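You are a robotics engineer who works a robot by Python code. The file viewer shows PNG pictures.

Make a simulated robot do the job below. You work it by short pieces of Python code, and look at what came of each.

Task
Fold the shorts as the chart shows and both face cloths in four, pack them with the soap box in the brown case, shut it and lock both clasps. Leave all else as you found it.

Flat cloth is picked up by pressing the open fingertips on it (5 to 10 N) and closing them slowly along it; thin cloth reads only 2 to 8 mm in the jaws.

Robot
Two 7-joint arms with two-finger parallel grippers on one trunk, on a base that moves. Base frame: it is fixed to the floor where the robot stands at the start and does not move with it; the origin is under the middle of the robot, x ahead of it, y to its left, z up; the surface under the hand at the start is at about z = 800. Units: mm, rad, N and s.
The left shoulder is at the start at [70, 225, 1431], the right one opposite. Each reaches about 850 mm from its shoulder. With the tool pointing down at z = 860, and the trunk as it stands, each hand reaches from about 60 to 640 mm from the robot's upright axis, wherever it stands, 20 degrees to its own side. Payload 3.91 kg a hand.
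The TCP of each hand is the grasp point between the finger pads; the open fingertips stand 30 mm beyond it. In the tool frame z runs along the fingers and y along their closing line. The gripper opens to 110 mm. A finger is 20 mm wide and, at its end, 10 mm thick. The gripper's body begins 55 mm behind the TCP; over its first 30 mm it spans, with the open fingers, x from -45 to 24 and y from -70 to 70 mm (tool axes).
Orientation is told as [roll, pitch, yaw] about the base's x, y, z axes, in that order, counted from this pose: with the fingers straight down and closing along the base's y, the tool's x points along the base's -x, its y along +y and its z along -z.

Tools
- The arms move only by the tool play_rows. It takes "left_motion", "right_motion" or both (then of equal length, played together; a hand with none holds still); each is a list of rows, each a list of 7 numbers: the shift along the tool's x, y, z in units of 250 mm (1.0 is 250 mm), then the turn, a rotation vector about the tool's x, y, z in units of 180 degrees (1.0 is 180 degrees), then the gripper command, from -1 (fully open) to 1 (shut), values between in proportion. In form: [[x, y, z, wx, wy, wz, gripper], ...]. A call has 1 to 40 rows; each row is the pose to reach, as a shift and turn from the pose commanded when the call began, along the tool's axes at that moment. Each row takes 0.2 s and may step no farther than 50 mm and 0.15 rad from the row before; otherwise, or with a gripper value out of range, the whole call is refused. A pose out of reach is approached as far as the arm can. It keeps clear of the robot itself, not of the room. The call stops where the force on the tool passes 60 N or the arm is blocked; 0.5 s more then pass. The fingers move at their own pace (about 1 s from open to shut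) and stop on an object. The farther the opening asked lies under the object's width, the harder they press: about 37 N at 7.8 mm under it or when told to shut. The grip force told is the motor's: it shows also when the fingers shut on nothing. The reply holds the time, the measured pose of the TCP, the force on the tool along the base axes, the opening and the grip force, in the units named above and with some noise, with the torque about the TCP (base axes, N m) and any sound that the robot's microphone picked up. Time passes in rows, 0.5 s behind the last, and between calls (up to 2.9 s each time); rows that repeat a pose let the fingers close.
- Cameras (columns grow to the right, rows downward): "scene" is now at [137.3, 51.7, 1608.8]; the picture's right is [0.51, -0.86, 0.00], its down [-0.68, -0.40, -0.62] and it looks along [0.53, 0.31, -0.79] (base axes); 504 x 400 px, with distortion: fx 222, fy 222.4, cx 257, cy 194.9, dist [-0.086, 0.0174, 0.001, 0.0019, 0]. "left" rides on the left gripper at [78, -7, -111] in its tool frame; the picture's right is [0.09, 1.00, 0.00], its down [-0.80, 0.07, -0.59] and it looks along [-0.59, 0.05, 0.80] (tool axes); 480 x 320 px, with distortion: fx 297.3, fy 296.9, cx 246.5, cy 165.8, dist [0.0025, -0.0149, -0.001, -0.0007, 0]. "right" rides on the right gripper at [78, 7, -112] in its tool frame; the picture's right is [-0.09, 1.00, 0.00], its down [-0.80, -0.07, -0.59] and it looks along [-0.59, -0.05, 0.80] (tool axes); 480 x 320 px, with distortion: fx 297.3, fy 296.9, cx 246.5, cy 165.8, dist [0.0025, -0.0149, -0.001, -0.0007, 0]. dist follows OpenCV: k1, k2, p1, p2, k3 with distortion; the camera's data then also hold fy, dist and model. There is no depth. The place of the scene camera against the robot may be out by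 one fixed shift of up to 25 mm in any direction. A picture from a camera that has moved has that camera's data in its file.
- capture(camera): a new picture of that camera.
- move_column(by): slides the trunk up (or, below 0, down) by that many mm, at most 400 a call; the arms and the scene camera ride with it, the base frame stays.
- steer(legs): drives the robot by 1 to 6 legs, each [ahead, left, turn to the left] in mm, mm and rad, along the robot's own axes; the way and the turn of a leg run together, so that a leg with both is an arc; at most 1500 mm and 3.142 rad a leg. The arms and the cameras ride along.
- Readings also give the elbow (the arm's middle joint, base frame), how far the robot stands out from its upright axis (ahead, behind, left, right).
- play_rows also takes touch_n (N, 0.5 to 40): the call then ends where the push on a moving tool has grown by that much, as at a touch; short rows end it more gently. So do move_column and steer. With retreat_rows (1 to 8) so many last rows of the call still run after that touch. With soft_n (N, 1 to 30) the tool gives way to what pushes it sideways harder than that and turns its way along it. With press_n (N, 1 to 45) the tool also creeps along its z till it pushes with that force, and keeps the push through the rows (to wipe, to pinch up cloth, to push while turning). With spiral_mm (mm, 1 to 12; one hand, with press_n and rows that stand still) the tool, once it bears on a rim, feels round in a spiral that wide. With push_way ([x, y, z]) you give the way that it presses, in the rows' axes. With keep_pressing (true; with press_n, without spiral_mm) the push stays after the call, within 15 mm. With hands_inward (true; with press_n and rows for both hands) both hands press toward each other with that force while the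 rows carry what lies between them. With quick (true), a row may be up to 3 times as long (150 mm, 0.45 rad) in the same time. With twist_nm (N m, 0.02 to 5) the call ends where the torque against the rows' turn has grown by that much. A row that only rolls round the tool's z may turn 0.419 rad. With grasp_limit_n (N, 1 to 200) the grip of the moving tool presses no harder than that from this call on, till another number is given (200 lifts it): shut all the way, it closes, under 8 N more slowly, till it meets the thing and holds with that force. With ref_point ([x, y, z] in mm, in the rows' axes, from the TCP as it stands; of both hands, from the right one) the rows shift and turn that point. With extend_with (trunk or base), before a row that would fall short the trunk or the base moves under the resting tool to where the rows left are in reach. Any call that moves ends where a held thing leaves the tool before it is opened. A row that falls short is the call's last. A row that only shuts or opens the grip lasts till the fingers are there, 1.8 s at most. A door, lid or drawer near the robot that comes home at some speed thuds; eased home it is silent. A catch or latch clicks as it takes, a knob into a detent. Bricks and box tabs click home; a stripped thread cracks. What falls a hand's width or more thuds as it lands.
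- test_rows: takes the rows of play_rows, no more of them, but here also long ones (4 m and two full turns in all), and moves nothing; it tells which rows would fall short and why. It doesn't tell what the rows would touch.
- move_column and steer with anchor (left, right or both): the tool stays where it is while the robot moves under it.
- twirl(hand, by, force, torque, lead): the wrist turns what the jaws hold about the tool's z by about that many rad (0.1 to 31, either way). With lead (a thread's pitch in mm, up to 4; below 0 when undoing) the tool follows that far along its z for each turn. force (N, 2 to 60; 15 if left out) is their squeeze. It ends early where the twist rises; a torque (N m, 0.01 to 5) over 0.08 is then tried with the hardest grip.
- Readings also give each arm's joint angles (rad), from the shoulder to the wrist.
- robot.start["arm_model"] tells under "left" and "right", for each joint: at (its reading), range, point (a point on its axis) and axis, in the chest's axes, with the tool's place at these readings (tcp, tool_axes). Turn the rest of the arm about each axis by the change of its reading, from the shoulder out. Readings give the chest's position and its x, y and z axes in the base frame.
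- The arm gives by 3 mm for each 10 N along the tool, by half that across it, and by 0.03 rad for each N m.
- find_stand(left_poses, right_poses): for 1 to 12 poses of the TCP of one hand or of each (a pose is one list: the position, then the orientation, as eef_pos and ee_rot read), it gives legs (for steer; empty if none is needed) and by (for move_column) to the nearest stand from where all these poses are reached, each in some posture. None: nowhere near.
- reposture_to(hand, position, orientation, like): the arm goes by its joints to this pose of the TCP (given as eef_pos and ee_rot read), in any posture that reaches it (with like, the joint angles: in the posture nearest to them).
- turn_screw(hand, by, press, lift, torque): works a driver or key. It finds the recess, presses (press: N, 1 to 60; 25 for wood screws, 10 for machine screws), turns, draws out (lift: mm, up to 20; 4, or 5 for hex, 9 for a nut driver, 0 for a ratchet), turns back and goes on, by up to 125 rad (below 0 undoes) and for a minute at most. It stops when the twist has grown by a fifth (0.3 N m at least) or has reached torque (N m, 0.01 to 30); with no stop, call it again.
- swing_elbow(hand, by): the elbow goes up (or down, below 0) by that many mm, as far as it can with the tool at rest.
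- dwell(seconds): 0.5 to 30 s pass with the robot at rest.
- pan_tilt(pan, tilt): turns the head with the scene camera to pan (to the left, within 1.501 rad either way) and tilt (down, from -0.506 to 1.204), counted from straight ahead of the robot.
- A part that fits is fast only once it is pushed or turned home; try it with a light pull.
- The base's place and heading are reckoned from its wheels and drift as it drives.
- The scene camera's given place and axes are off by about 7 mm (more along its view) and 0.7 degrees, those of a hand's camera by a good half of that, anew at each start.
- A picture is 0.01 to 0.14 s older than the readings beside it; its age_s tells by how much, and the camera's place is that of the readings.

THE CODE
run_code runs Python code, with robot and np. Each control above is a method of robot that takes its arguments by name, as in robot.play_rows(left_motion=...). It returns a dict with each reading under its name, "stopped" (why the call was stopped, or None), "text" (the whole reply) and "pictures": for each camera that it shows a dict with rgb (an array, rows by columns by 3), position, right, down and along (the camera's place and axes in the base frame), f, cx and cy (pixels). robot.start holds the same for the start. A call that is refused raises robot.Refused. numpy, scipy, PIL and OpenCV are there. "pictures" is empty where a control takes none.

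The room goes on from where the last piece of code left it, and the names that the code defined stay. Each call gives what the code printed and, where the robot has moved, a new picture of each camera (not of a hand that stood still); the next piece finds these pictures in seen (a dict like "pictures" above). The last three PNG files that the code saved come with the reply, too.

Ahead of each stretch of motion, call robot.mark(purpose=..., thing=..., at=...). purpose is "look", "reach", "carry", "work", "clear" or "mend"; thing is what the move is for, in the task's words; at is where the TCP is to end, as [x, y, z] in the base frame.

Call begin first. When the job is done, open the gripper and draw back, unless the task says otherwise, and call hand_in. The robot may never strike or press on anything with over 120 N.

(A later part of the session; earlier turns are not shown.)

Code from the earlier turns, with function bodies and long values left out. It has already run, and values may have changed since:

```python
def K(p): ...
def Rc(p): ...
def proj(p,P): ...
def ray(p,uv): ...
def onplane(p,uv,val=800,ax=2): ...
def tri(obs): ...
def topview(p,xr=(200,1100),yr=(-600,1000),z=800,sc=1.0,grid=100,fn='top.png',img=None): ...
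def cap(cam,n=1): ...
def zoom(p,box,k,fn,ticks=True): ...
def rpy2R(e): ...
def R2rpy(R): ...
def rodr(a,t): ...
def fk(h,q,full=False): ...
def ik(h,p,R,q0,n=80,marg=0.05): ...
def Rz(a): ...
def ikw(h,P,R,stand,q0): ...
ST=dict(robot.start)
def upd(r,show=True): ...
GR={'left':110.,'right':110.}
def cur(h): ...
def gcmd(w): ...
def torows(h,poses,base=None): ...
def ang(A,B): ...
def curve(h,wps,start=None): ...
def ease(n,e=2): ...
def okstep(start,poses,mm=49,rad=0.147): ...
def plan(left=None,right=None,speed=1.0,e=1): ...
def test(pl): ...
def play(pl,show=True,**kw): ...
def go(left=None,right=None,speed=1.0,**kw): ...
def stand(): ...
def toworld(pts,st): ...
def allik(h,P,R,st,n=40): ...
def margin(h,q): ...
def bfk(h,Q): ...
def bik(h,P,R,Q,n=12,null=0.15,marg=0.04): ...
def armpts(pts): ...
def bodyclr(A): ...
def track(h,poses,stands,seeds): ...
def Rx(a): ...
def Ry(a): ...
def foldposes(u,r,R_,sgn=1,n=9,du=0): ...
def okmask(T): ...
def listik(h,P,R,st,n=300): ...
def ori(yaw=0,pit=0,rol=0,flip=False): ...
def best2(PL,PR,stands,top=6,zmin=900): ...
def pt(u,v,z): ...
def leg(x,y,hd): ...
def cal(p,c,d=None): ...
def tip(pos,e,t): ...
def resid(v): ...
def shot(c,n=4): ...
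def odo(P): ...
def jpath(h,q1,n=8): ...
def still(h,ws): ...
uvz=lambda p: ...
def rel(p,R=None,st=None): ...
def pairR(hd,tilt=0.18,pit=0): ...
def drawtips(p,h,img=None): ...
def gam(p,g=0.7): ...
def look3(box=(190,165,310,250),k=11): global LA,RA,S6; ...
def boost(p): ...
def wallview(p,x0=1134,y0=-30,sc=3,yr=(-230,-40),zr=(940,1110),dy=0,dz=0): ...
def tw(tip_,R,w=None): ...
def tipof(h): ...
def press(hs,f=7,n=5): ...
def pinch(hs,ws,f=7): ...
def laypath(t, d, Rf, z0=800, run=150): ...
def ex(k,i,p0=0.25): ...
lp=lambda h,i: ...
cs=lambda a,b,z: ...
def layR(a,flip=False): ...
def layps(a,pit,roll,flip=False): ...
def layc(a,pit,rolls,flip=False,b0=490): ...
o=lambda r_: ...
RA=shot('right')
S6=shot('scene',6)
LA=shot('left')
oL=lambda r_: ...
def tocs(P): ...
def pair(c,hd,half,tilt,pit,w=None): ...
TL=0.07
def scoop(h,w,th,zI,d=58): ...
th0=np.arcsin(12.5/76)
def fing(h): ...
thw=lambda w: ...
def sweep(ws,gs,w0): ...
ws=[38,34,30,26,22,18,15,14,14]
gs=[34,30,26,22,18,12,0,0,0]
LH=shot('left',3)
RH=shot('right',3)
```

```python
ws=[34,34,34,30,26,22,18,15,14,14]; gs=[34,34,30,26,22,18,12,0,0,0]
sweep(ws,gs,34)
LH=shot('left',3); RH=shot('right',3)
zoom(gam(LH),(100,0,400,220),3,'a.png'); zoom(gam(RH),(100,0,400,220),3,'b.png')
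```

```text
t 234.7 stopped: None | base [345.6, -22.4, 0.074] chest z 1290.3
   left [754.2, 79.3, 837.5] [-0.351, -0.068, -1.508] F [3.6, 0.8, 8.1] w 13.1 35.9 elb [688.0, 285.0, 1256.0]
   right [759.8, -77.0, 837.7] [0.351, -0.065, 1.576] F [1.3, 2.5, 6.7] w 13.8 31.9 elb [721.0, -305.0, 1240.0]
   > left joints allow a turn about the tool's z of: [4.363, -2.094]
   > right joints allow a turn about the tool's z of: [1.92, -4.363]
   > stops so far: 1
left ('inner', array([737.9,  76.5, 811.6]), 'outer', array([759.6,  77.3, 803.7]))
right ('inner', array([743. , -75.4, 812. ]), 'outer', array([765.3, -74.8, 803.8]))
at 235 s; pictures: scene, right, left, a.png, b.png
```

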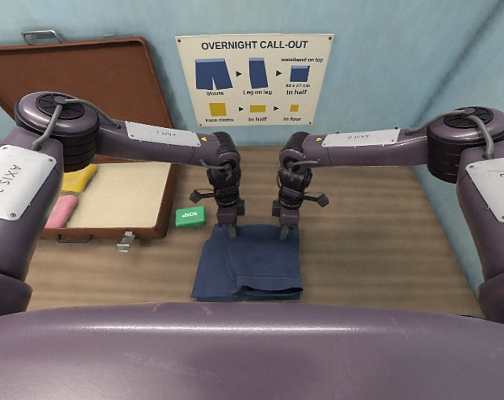

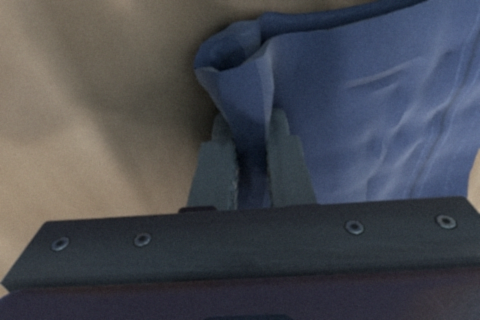

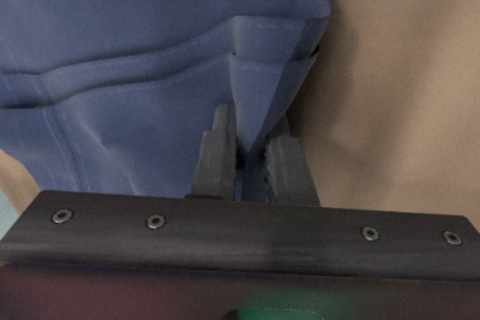

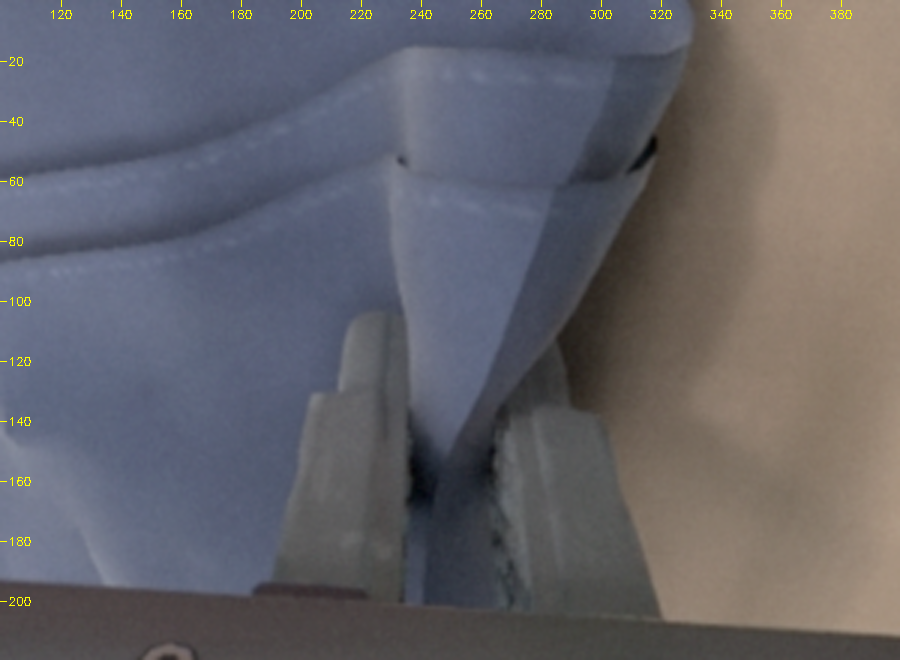

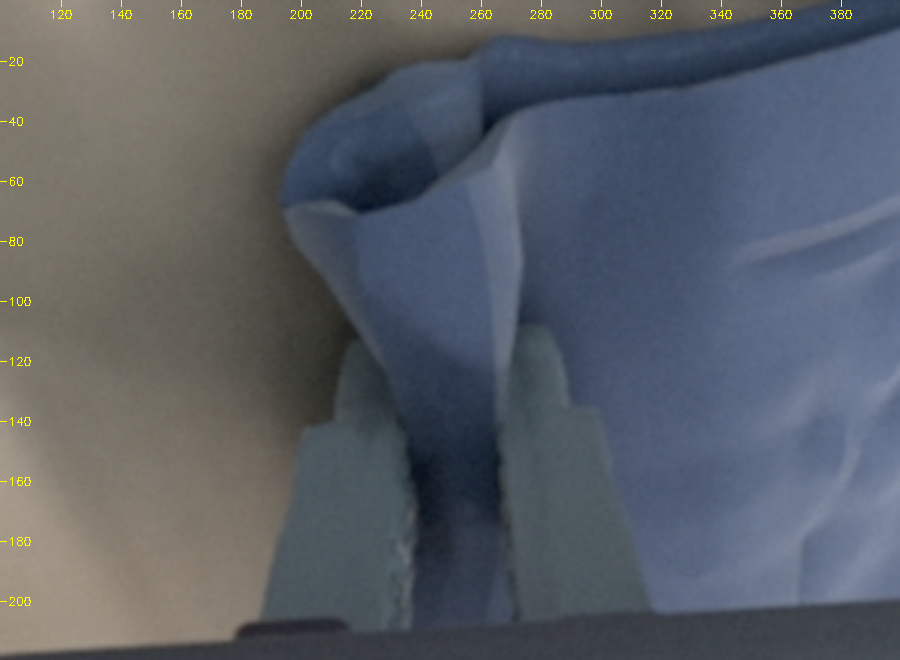

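```python
tl,tr=tipof('left'),tipof('right'); print(tl,tr)
c0=(tl+tr)/2; half=np.linalg.norm((tl-tr)[:2])/2; hd0=np.arctan2(-(tl-tr)[0],(tl-tr)[1]); print(c0,half,hd0)
robot.mark(purpose="carry",thing="shorts",at=list(map(float,cs(215,157+half,855).round())))
a=pair(c0+np.array([-4,0,40]),hd0,half,TL,0.33,0); b=pair(c0+np.array([-22,0,105]),hd0,half,TL,0.25,0)
go(left=[a[0],b[0]],right=[a[1],b[1]],speed=0.35)
look3((180,170,320,310),7)
```

```text
[744.02534348  76.74230356 809.39422562] [749.47550767 -75.2238829  809.58860967]
[7.46750426e+02 7.59210327e-01 8.09491418e+02] 76.03194413767618 0.03584895669314951
t 236.8 stopped: None | base [345.6, -22.4, 0.074] chest z 1290.6
   left [727.9, 79.8, 940.3] [-0.25, -0.066, -1.515] F [0.9, 1.5, -1.5] w 12.2 32.1 elb [671.0, 335.0, 1320.0]
   right [734.0, -77.3, 941.0] [0.253, -0.061, 1.59] F [-0.4, 1.5, -1.3] w 13.3 30.6 elb [711.0, -350.0, 1297.0]
   > left joints allow a turn about the tool's z of: [4.538, -1.745]
   > right joints allow a turn about the tool's z of: [1.745, -4.538]
   > stops so far: 1
at 237 s; pictures: scene, right, left, a.png, b.png, c.png
```

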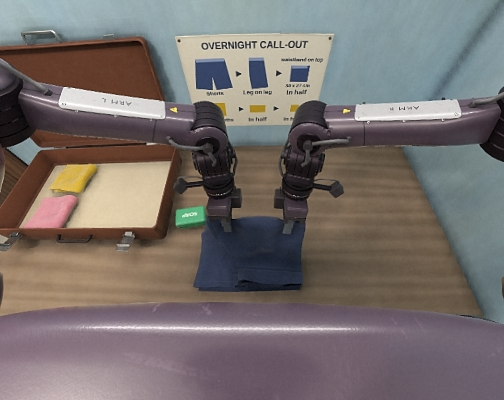

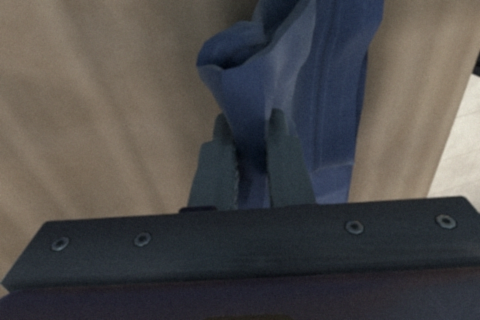

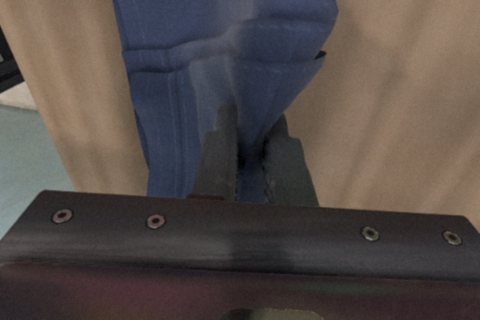

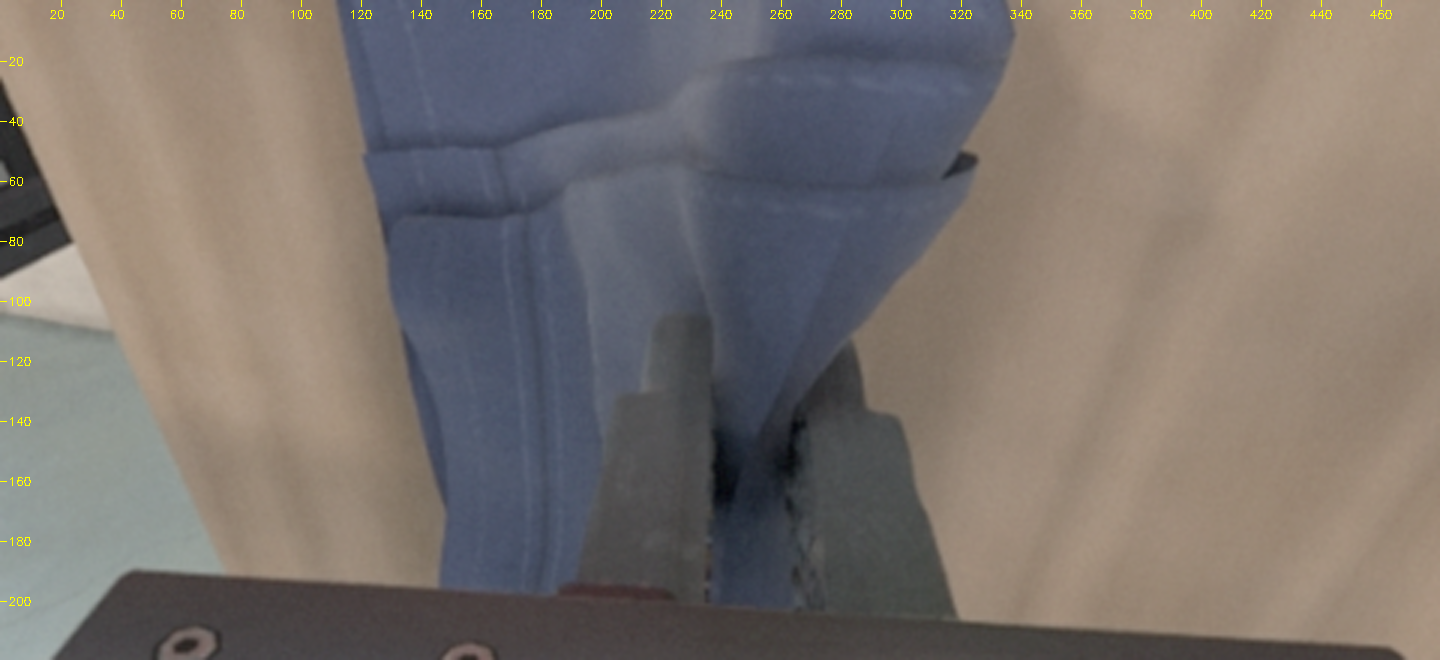

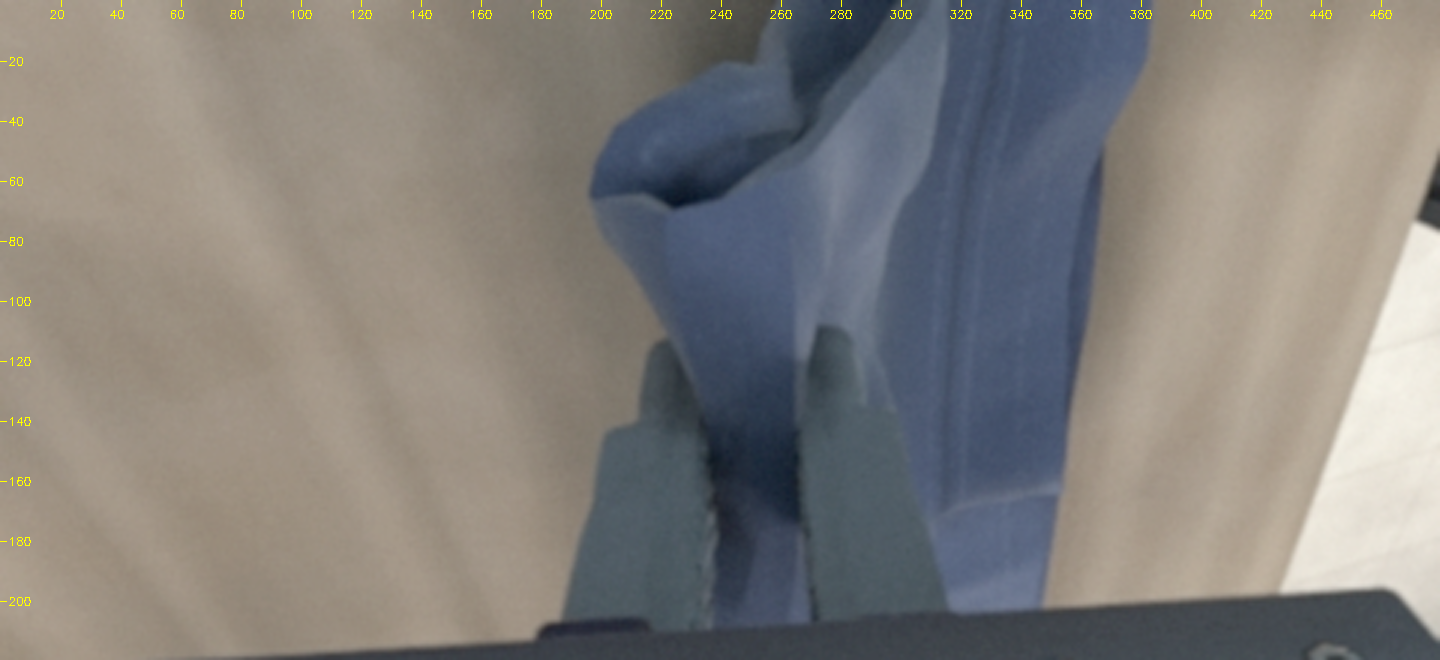

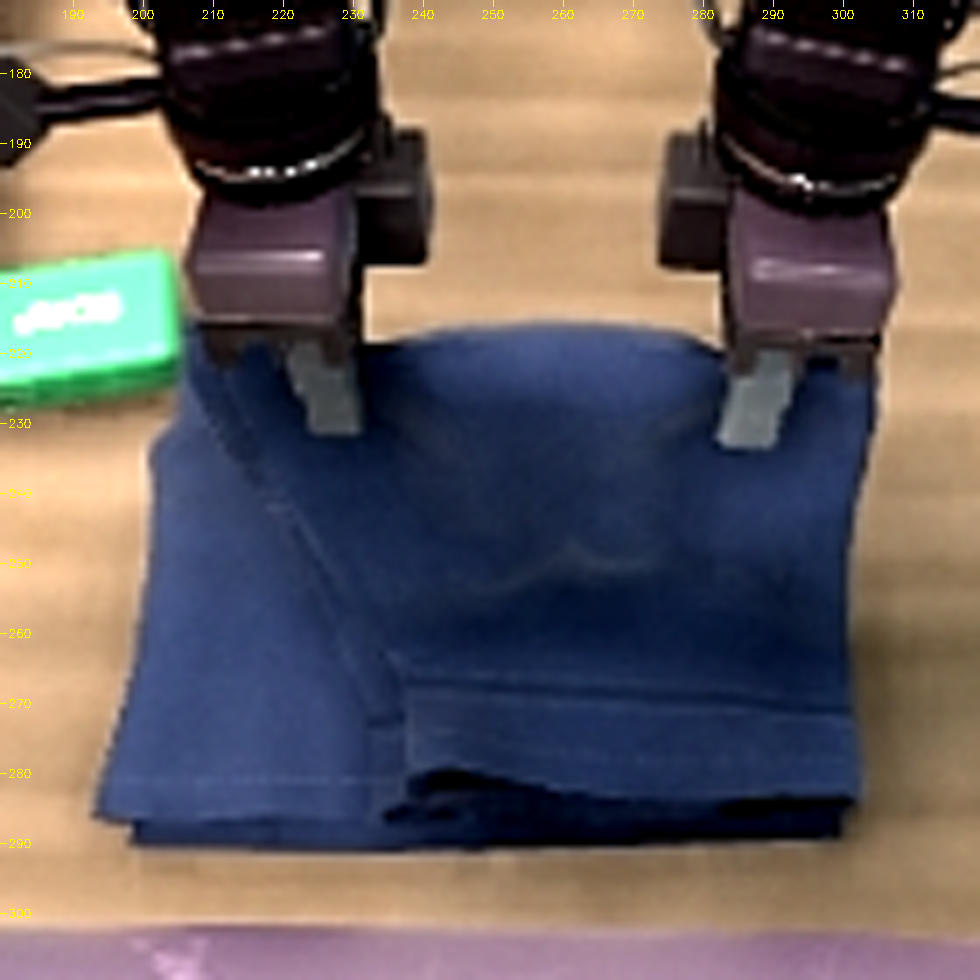

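```python
a=pair((722,0,1010),0.05,half,TL,0.15,0); b=pair((760,2,1140),0.074,half,0.09,0.05,0)
pl=plan(left=[a[0],b[0]],right=[a[1],b[1]],speed=0.45); t=test(pl)
if 'every row is in reach' in t['text']:
    play(pl); look3((170,130,330,300),6)
```

```text
test(11 rows): every row is in reach
t 243.7 stopped: None | base [345.6, -22.4, 0.074] chest z 1289.7
   left [754.0, 79.1, 1169.4] [-0.047, -0.089, -1.498] F [0.6, 1.9, -2.8] w 12.0 31.5 elb [597.0, 351.0, 1467.0]
   right [766.4, -76.8, 1169.9] [0.052, -0.091, 1.635] F [-1.0, 0.7, -0.5] w 13.1 30.1 elb [641.0, -364.0, 1466.0]
   > left joints allow a turn about the tool's z of: [4.712, -1.571]
   > right joints allow a turn about the tool's z of: [1.571, -4.712]
   > stops so far: 1
at 244 s; pictures: scene, right, left, a.png, b.png, c.png
```

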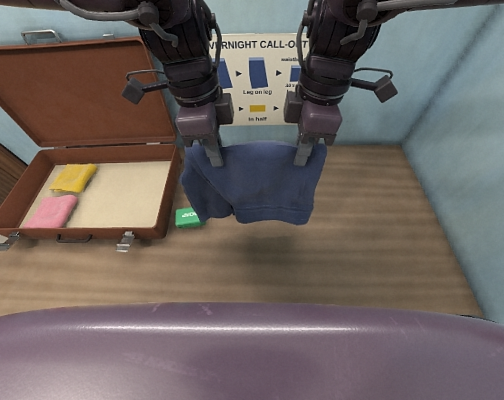

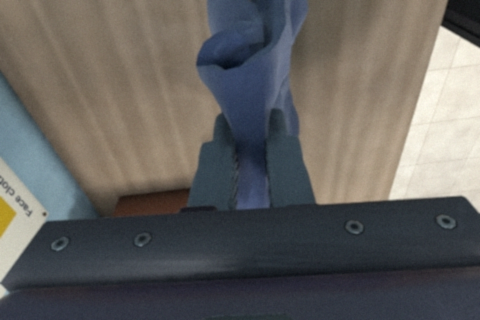

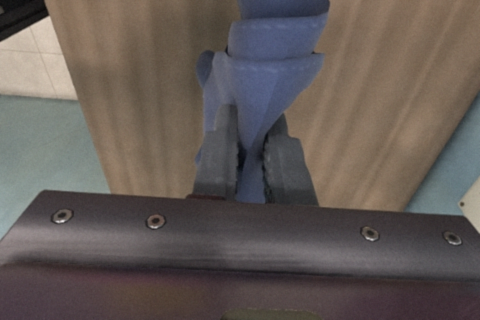

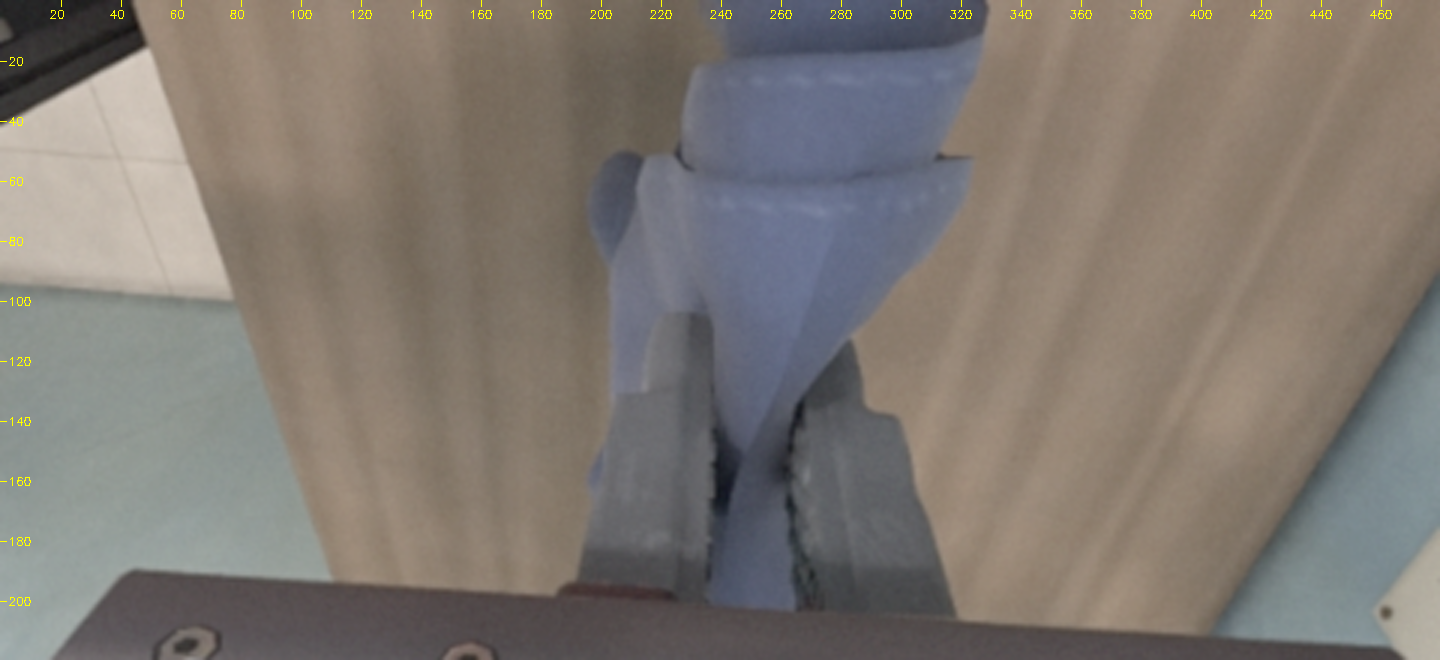

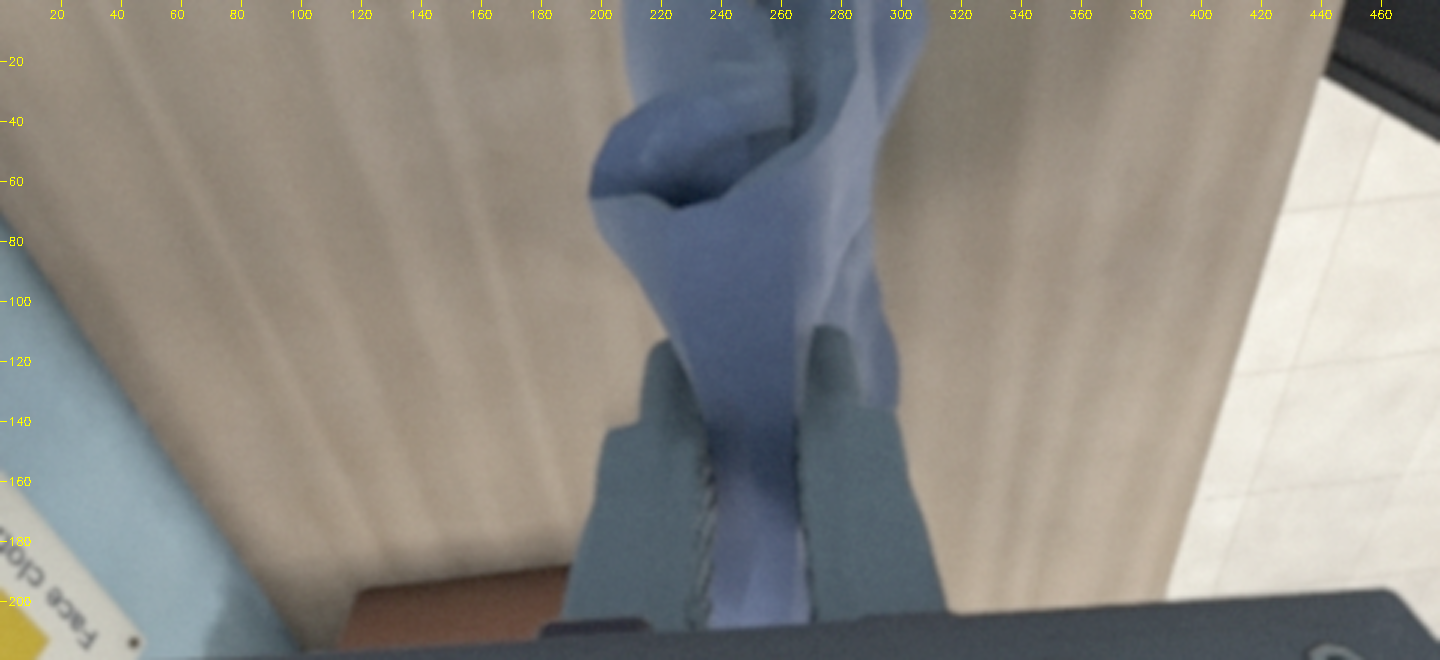

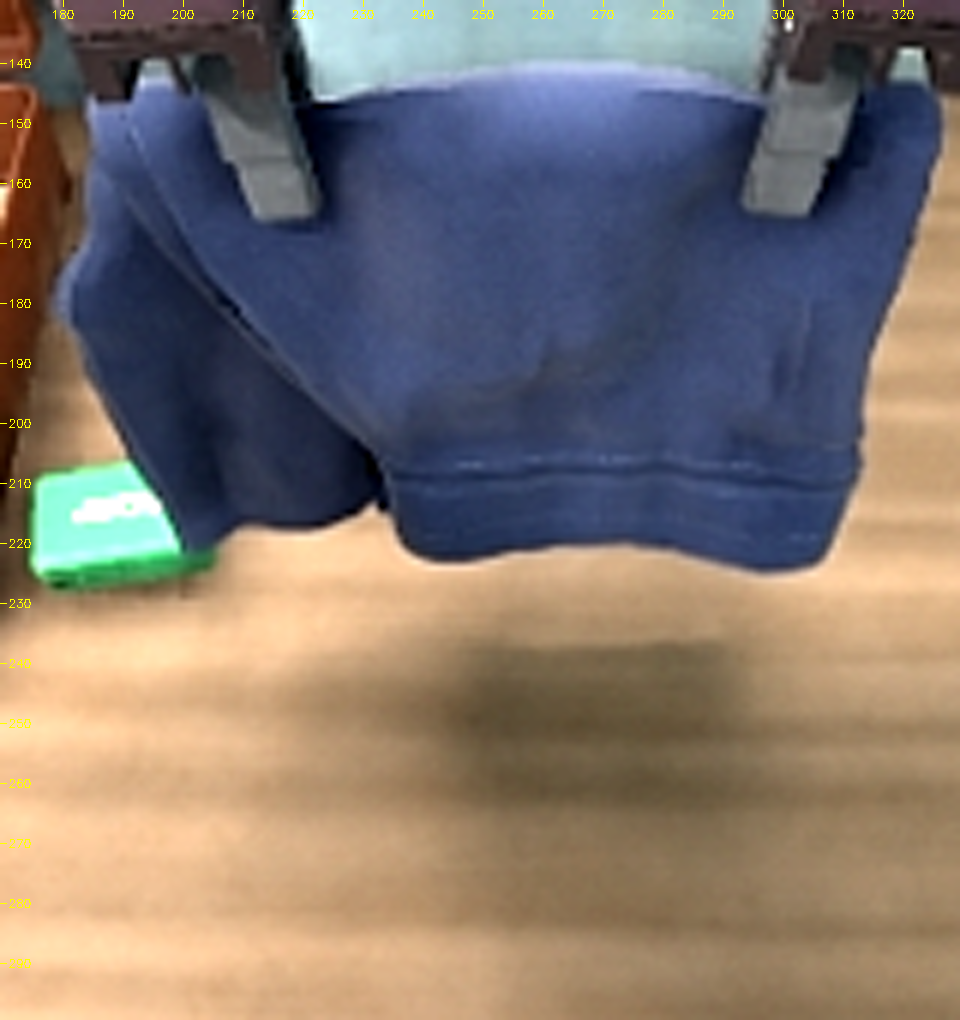

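```python
for x in (750,765,780): print(x,onplane(S6,[(201,222),(218,217),(243,223),(300,225)],x,ax=0).tolist())
low=min(onplane(S6,[(201,222),(218,217)],785,ax=0)[:,2]); print(low)
```

```text
750 [[750.0, 167.3, 872.8], [750.0, 110.4, 912.9], [750.0, 43.5, 884.0], [750.0, -115.4, 892.6]]
765 [[765.0, 178.0, 839.5], [765.0, 117.9, 881.9], [765.0, 47.1, 851.4], [765.0, -120.8, 860.5]]
780 [[780.0, 188.7, 806.2], [780.0, 125.3, 850.9], [780.0, 50.7, 818.8], [780.0, -126.3, 828.4]]
795.1
at 244 s; pictures: none, as the robot has not moved
```

```python
b=pair((762,2,1170),0.074,half,0.09,0.03,0)
go(left=[b[0]],right=[b[1]],speed=0.5,show=False)
lg=leg(347,430,0.08); print(lg)
upd(robot.steer(legs=[lg]))
look3((150,100,360,280),5)
```

```text
[36.295997505537144, 450.94481322021346, 0.006000000000000005]
t 249.2 stopped: None | base [344.7, 426.6, 0.087] chest z 1290.9
   left [756.1, 529.9, 1199.9] [-0.03, -0.091, -1.482] F [-0.6, 1.1, -2.5] w 12.0 31.8 elb [576.0, 792.0, 1490.0]
   right [769.1, 373.0, 1199.5] [0.028, -0.091, 1.656] F [-0.5, 0.6, -0.8] w 13.1 30.1 elb [627.0, 87.0, 1488.0]
   > stops so far: 1
at 250 s; pictures: scene, right, left, a.png, b.png, c.png
```

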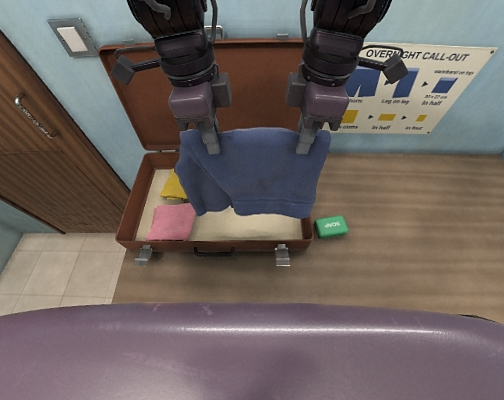

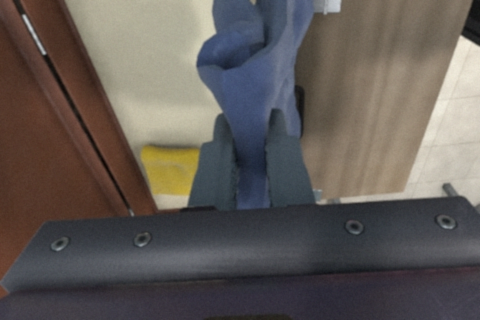

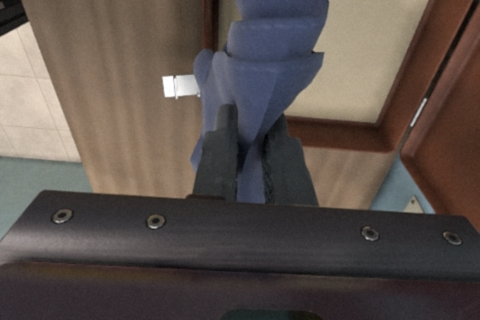

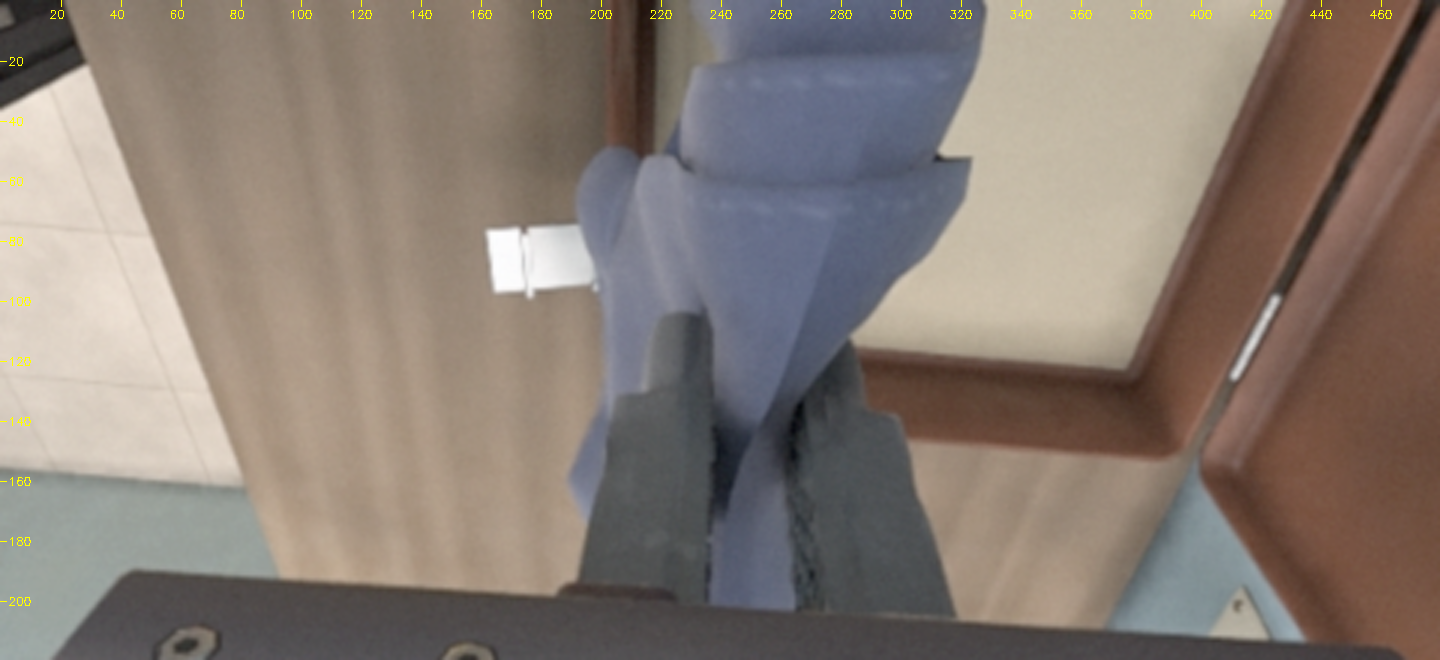

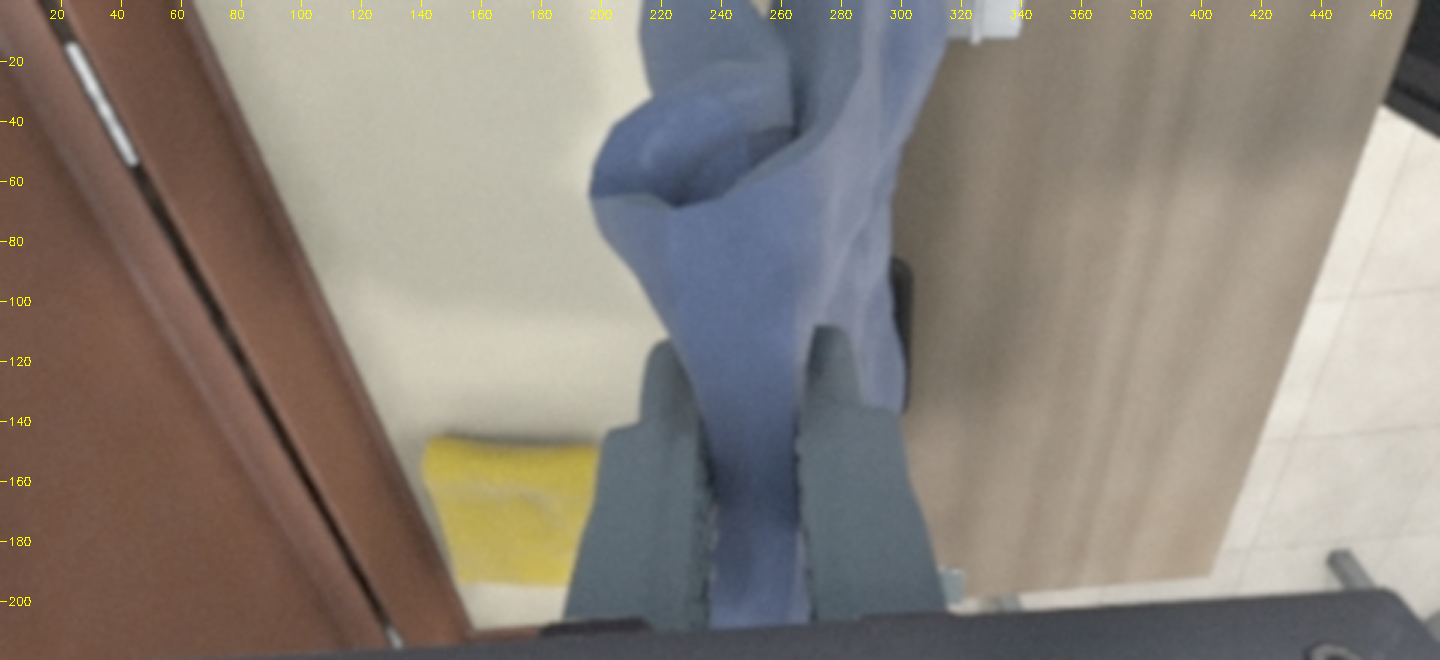

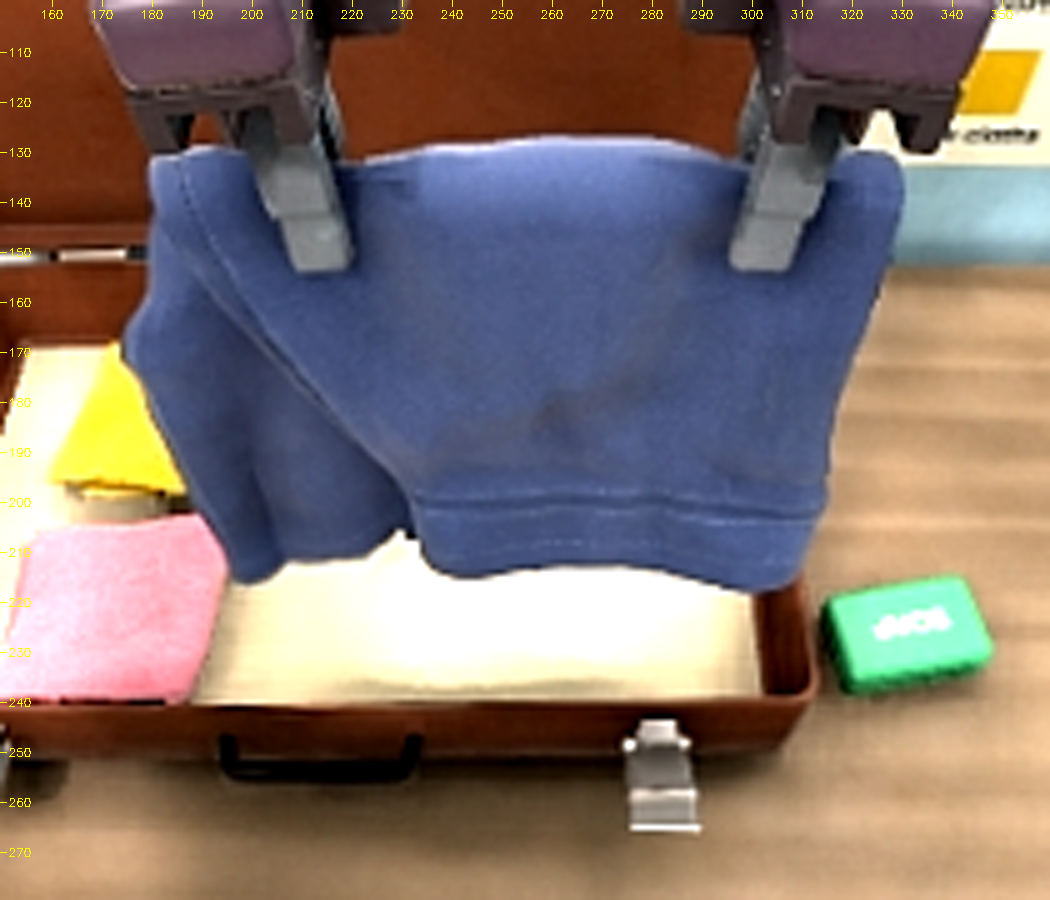

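```python
LI,RI,SI=LA,RA,S6
print('floor far-right corner',onplane(LI,[(376,123)],805),tocs(onplane(LI,[(376,123),(290,116),(424,5)],805)))
print('rim right outer',tocs(onplane(LI,[(305,147),(385,152)],889)),'front rim',tocs(onplane(LI,[(203,5),(203,45),(210,5),(210,45)],889)))
print('right cam: back floor edge',tocs(onplane(RI,[(67,5),(151,205)],805)),'yellow',tocs(onplane(RI,[(142,146),(196,149)],812)))
print('scene: floor right edge',tocs(onplane(SI,[(300,218),(301.5,239)],805)),'rim',tocs(onplane(SI,[(190,240.5),(300,240)],889)),'pink',tocs(onplane(SI,[(195,212),(188,238)],815)))
print(tocs(np.array([tipof('left'),tipof('right')])))
```

```text
floor far-right corner [[1030.9  337.3  805. ]] [[319.   7. 805.]
 [150.   2. 805.]
 [311. 216. 805.]]
rim right outer [[172.  -6. 889.]
 [313.   1. 889.]] front rim [[ -6. 201. 889.]
 [ -6. 151. 889.]
 [  3. 202. 889.]
 [  3. 152. 889.]]
right cam: back floor edge [[318.  68. 805.]
 [326. 522. 805.]] yellow [[287. 333. 812.]
 [179. 352. 812.]]
scene: floor right edge [[105.   4. 805.]
 [ 33.   7. 805.]] rim [[ -2. 326. 889.]
 [ -2.  28. 889.]] pink [[124. 349. 815.]
 [ 34. 358. 815.]]
[[  60.  218. 1170.]
 [  61.   66. 1170.]]
at 250 s; pictures: none, as the robot has not moved
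```

```python
CH=0.085; BC=152
def pc(a,z,pit,w=0,tl=0.09): return pair(cs(a,BC,z),CH,half,tl,pit,w)
s=[pc(50,1110,0.03),pc(52,1055,0.05)]
pl=plan(left=[x[0] for x in s],right=[x[1] for x in s],speed=0.45); t=test(pl)
if 'every row is in reach' in t['text']:
    play(pl); look3((170,130,340,270),6)
```

```text
test(6 rows): every row is in reach
t 252.3 stopped: None | base [344.6, 426.7, 0.087] chest z 1291.2
   left [748.5, 538.3, 1084.8] [-0.049, -0.087, -1.483] F [1.7, 0.7, -2.9] w 12.0 32.0 elb [611.0, 802.0, 1443.0]
   right [762.3, 382.1, 1085.2] [0.047, -0.087, 1.655] F [-0.3, 1.2, 0.3] w 13.1 30.0 elb [670.0, 100.0, 1443.0]
   > left joints allow a turn about the tool's z of: [4.712, -1.571]
   > right joints allow a turn about the tool's z of: [1.571, -4.712]
   > stops so far: 1
at 253 s; pictures: scene, right, left, a.png, b.png, c.png
```

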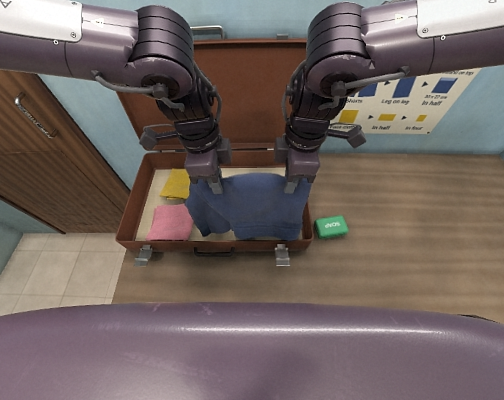

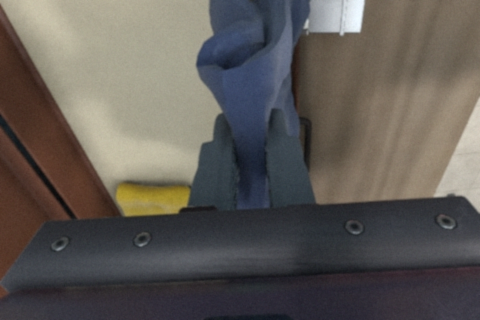

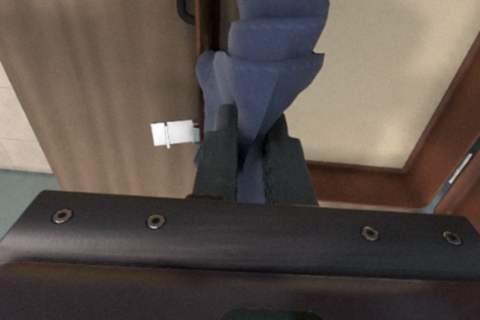

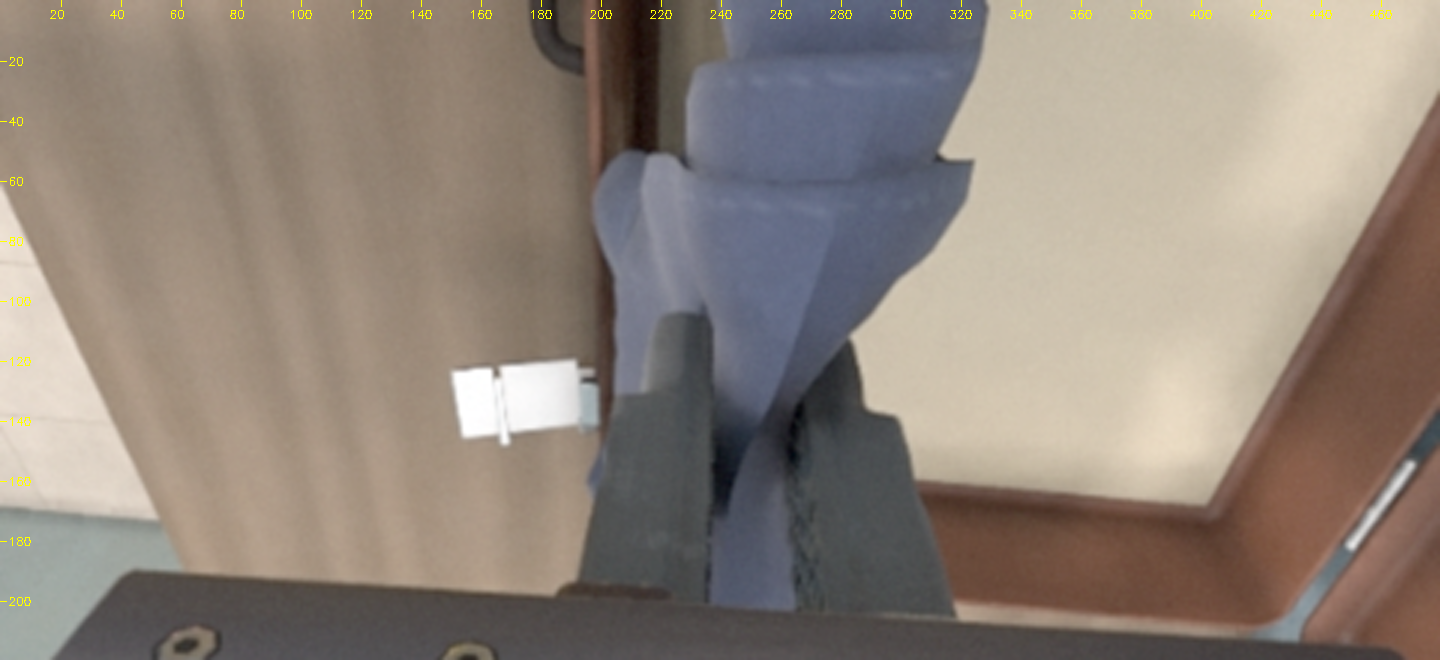

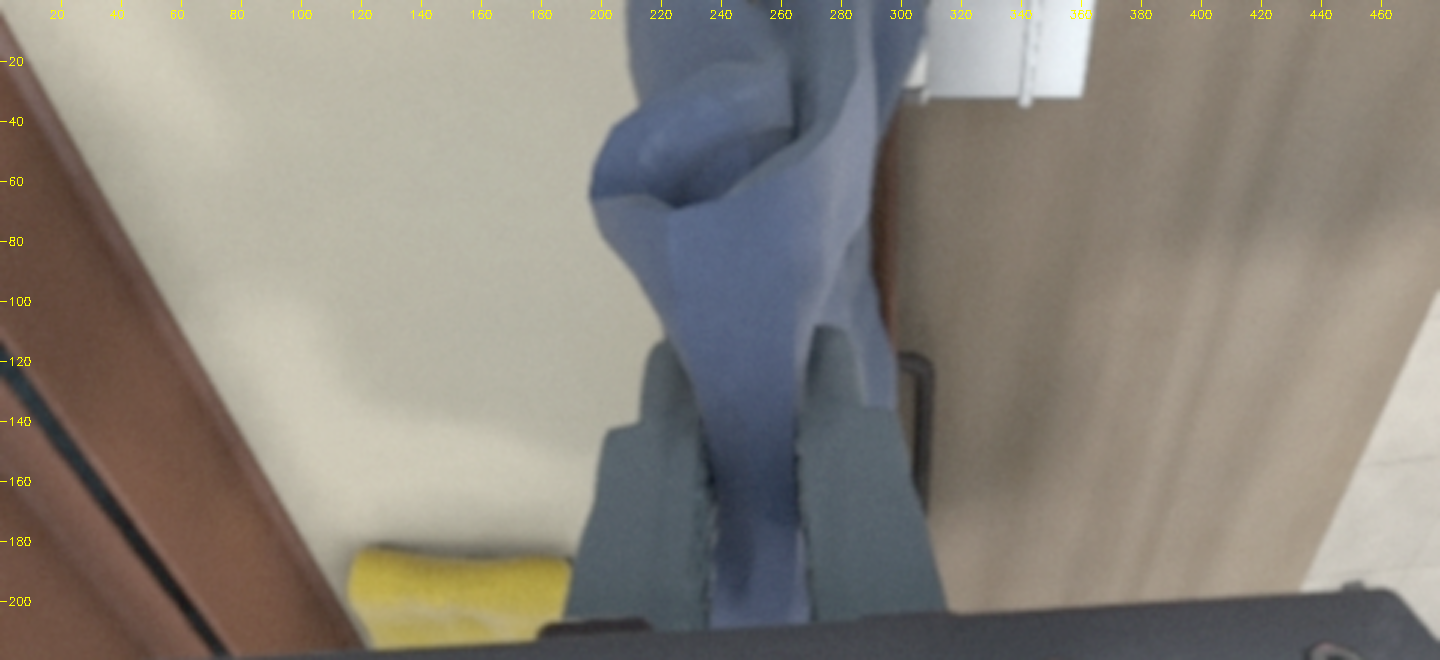

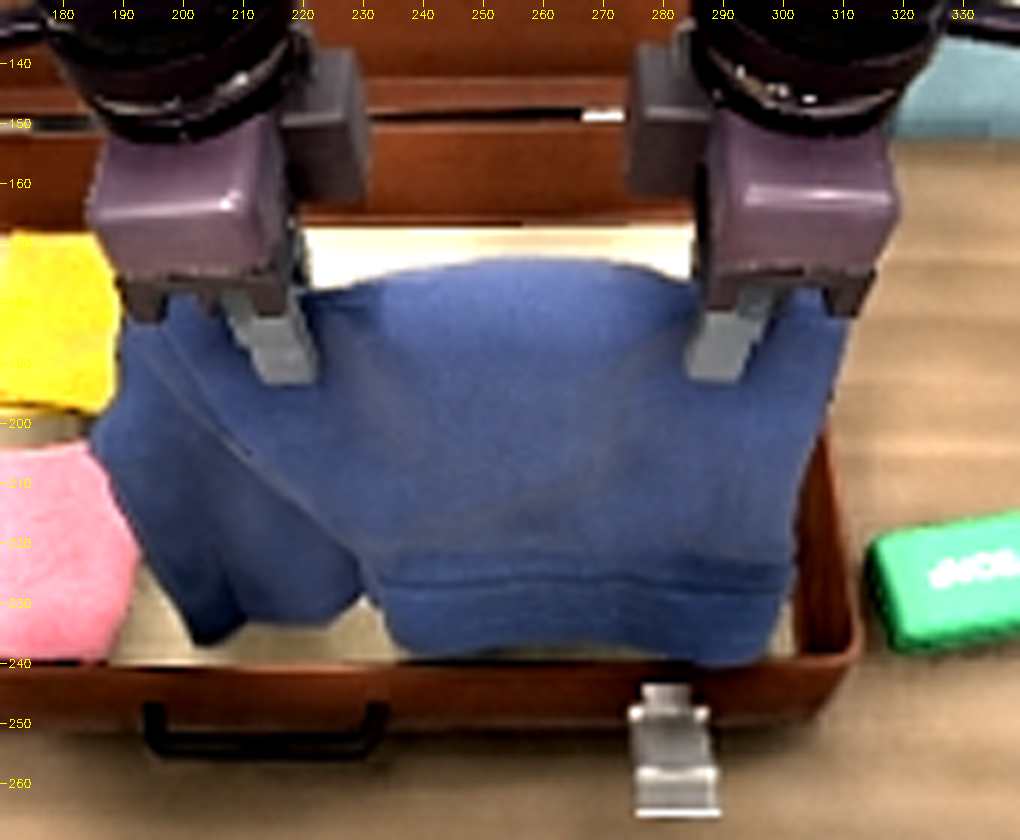

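```python
c_now=(tipof('left')+tipof('right'))/2
c_old=np.array([(756.1+769.1)/2-1,(529.9+373)/2,1170])
SI2=dict(SI); SI2['position']=np.array(SI['position'])+(c_now-c_old)
for a,b in [((199,216),(203,237)),((220,211),(221,233.5)),((243,215),(241,238.5)),((298,218),(290,240.5))]:
    X,e=tri([(SI2,a),(S6,b)]); print(tocs(X),e)
print(tocs(c_now))
```

```text
[[ 18. 295. 866.]] [[-1.1, 0.2], [1.0, -0.2]]
[[ 16. 239. 896.]] [[-1.1, 0.1], [0.9, -0.1]]
[[-13. 182. 932.]] [[-0.7, -0.1], [0.6, 0.0]]
[[ -6.  59. 900.]] [[1.0, 0.4], [-0.8, -0.3]]
[[  53.  151. 1055.]]
at 253 s; pictures: none, as the robot has not moved
```

```python
s=[pc(63,1018,0.08),pc(100,978,0.14),pc(150,930,0.2),pc(195,875,0.2),pc(228,829,0.14)]
pl=plan(left=[x[0] for x in s],right=[x[1] for x in s],speed=0.3); t=test(pl)
if 'every row is in reach' in t['text']:
    robot.mark(purpose="carry",thing="shorts",at=list(map(float,s[-1][0][0].round())))
    play(pl); look3((170,120,340,270),6)
```

```text
test(20 rows): every row is in reach
t 260.4 stopped: None | base [344.7, 426.7, 0.087] chest z 1290.8
   left [928.1, 553.3, 860.8] [-0.141, -0.092, -1.475] F [0.0, 0.0, 2.0] w 12.0 31.8 elb [694.0, 656.0, 1243.0]
   right [940.1, 397.3, 859.2] [0.141, -0.092, 1.644] F [-0.5, 1.0, 4.5] w 13.1 29.6 elb [726.0, 257.0, 1242.0]
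   > left joints allow a turn about the tool's z of: [4.189, -2.443]
   > right joints allow a turn about the tool's z of: [2.443, -4.189]
   > stops so far: 1
at 260 s; pictures: scene, right, left, a.png, b.png, c.png
```

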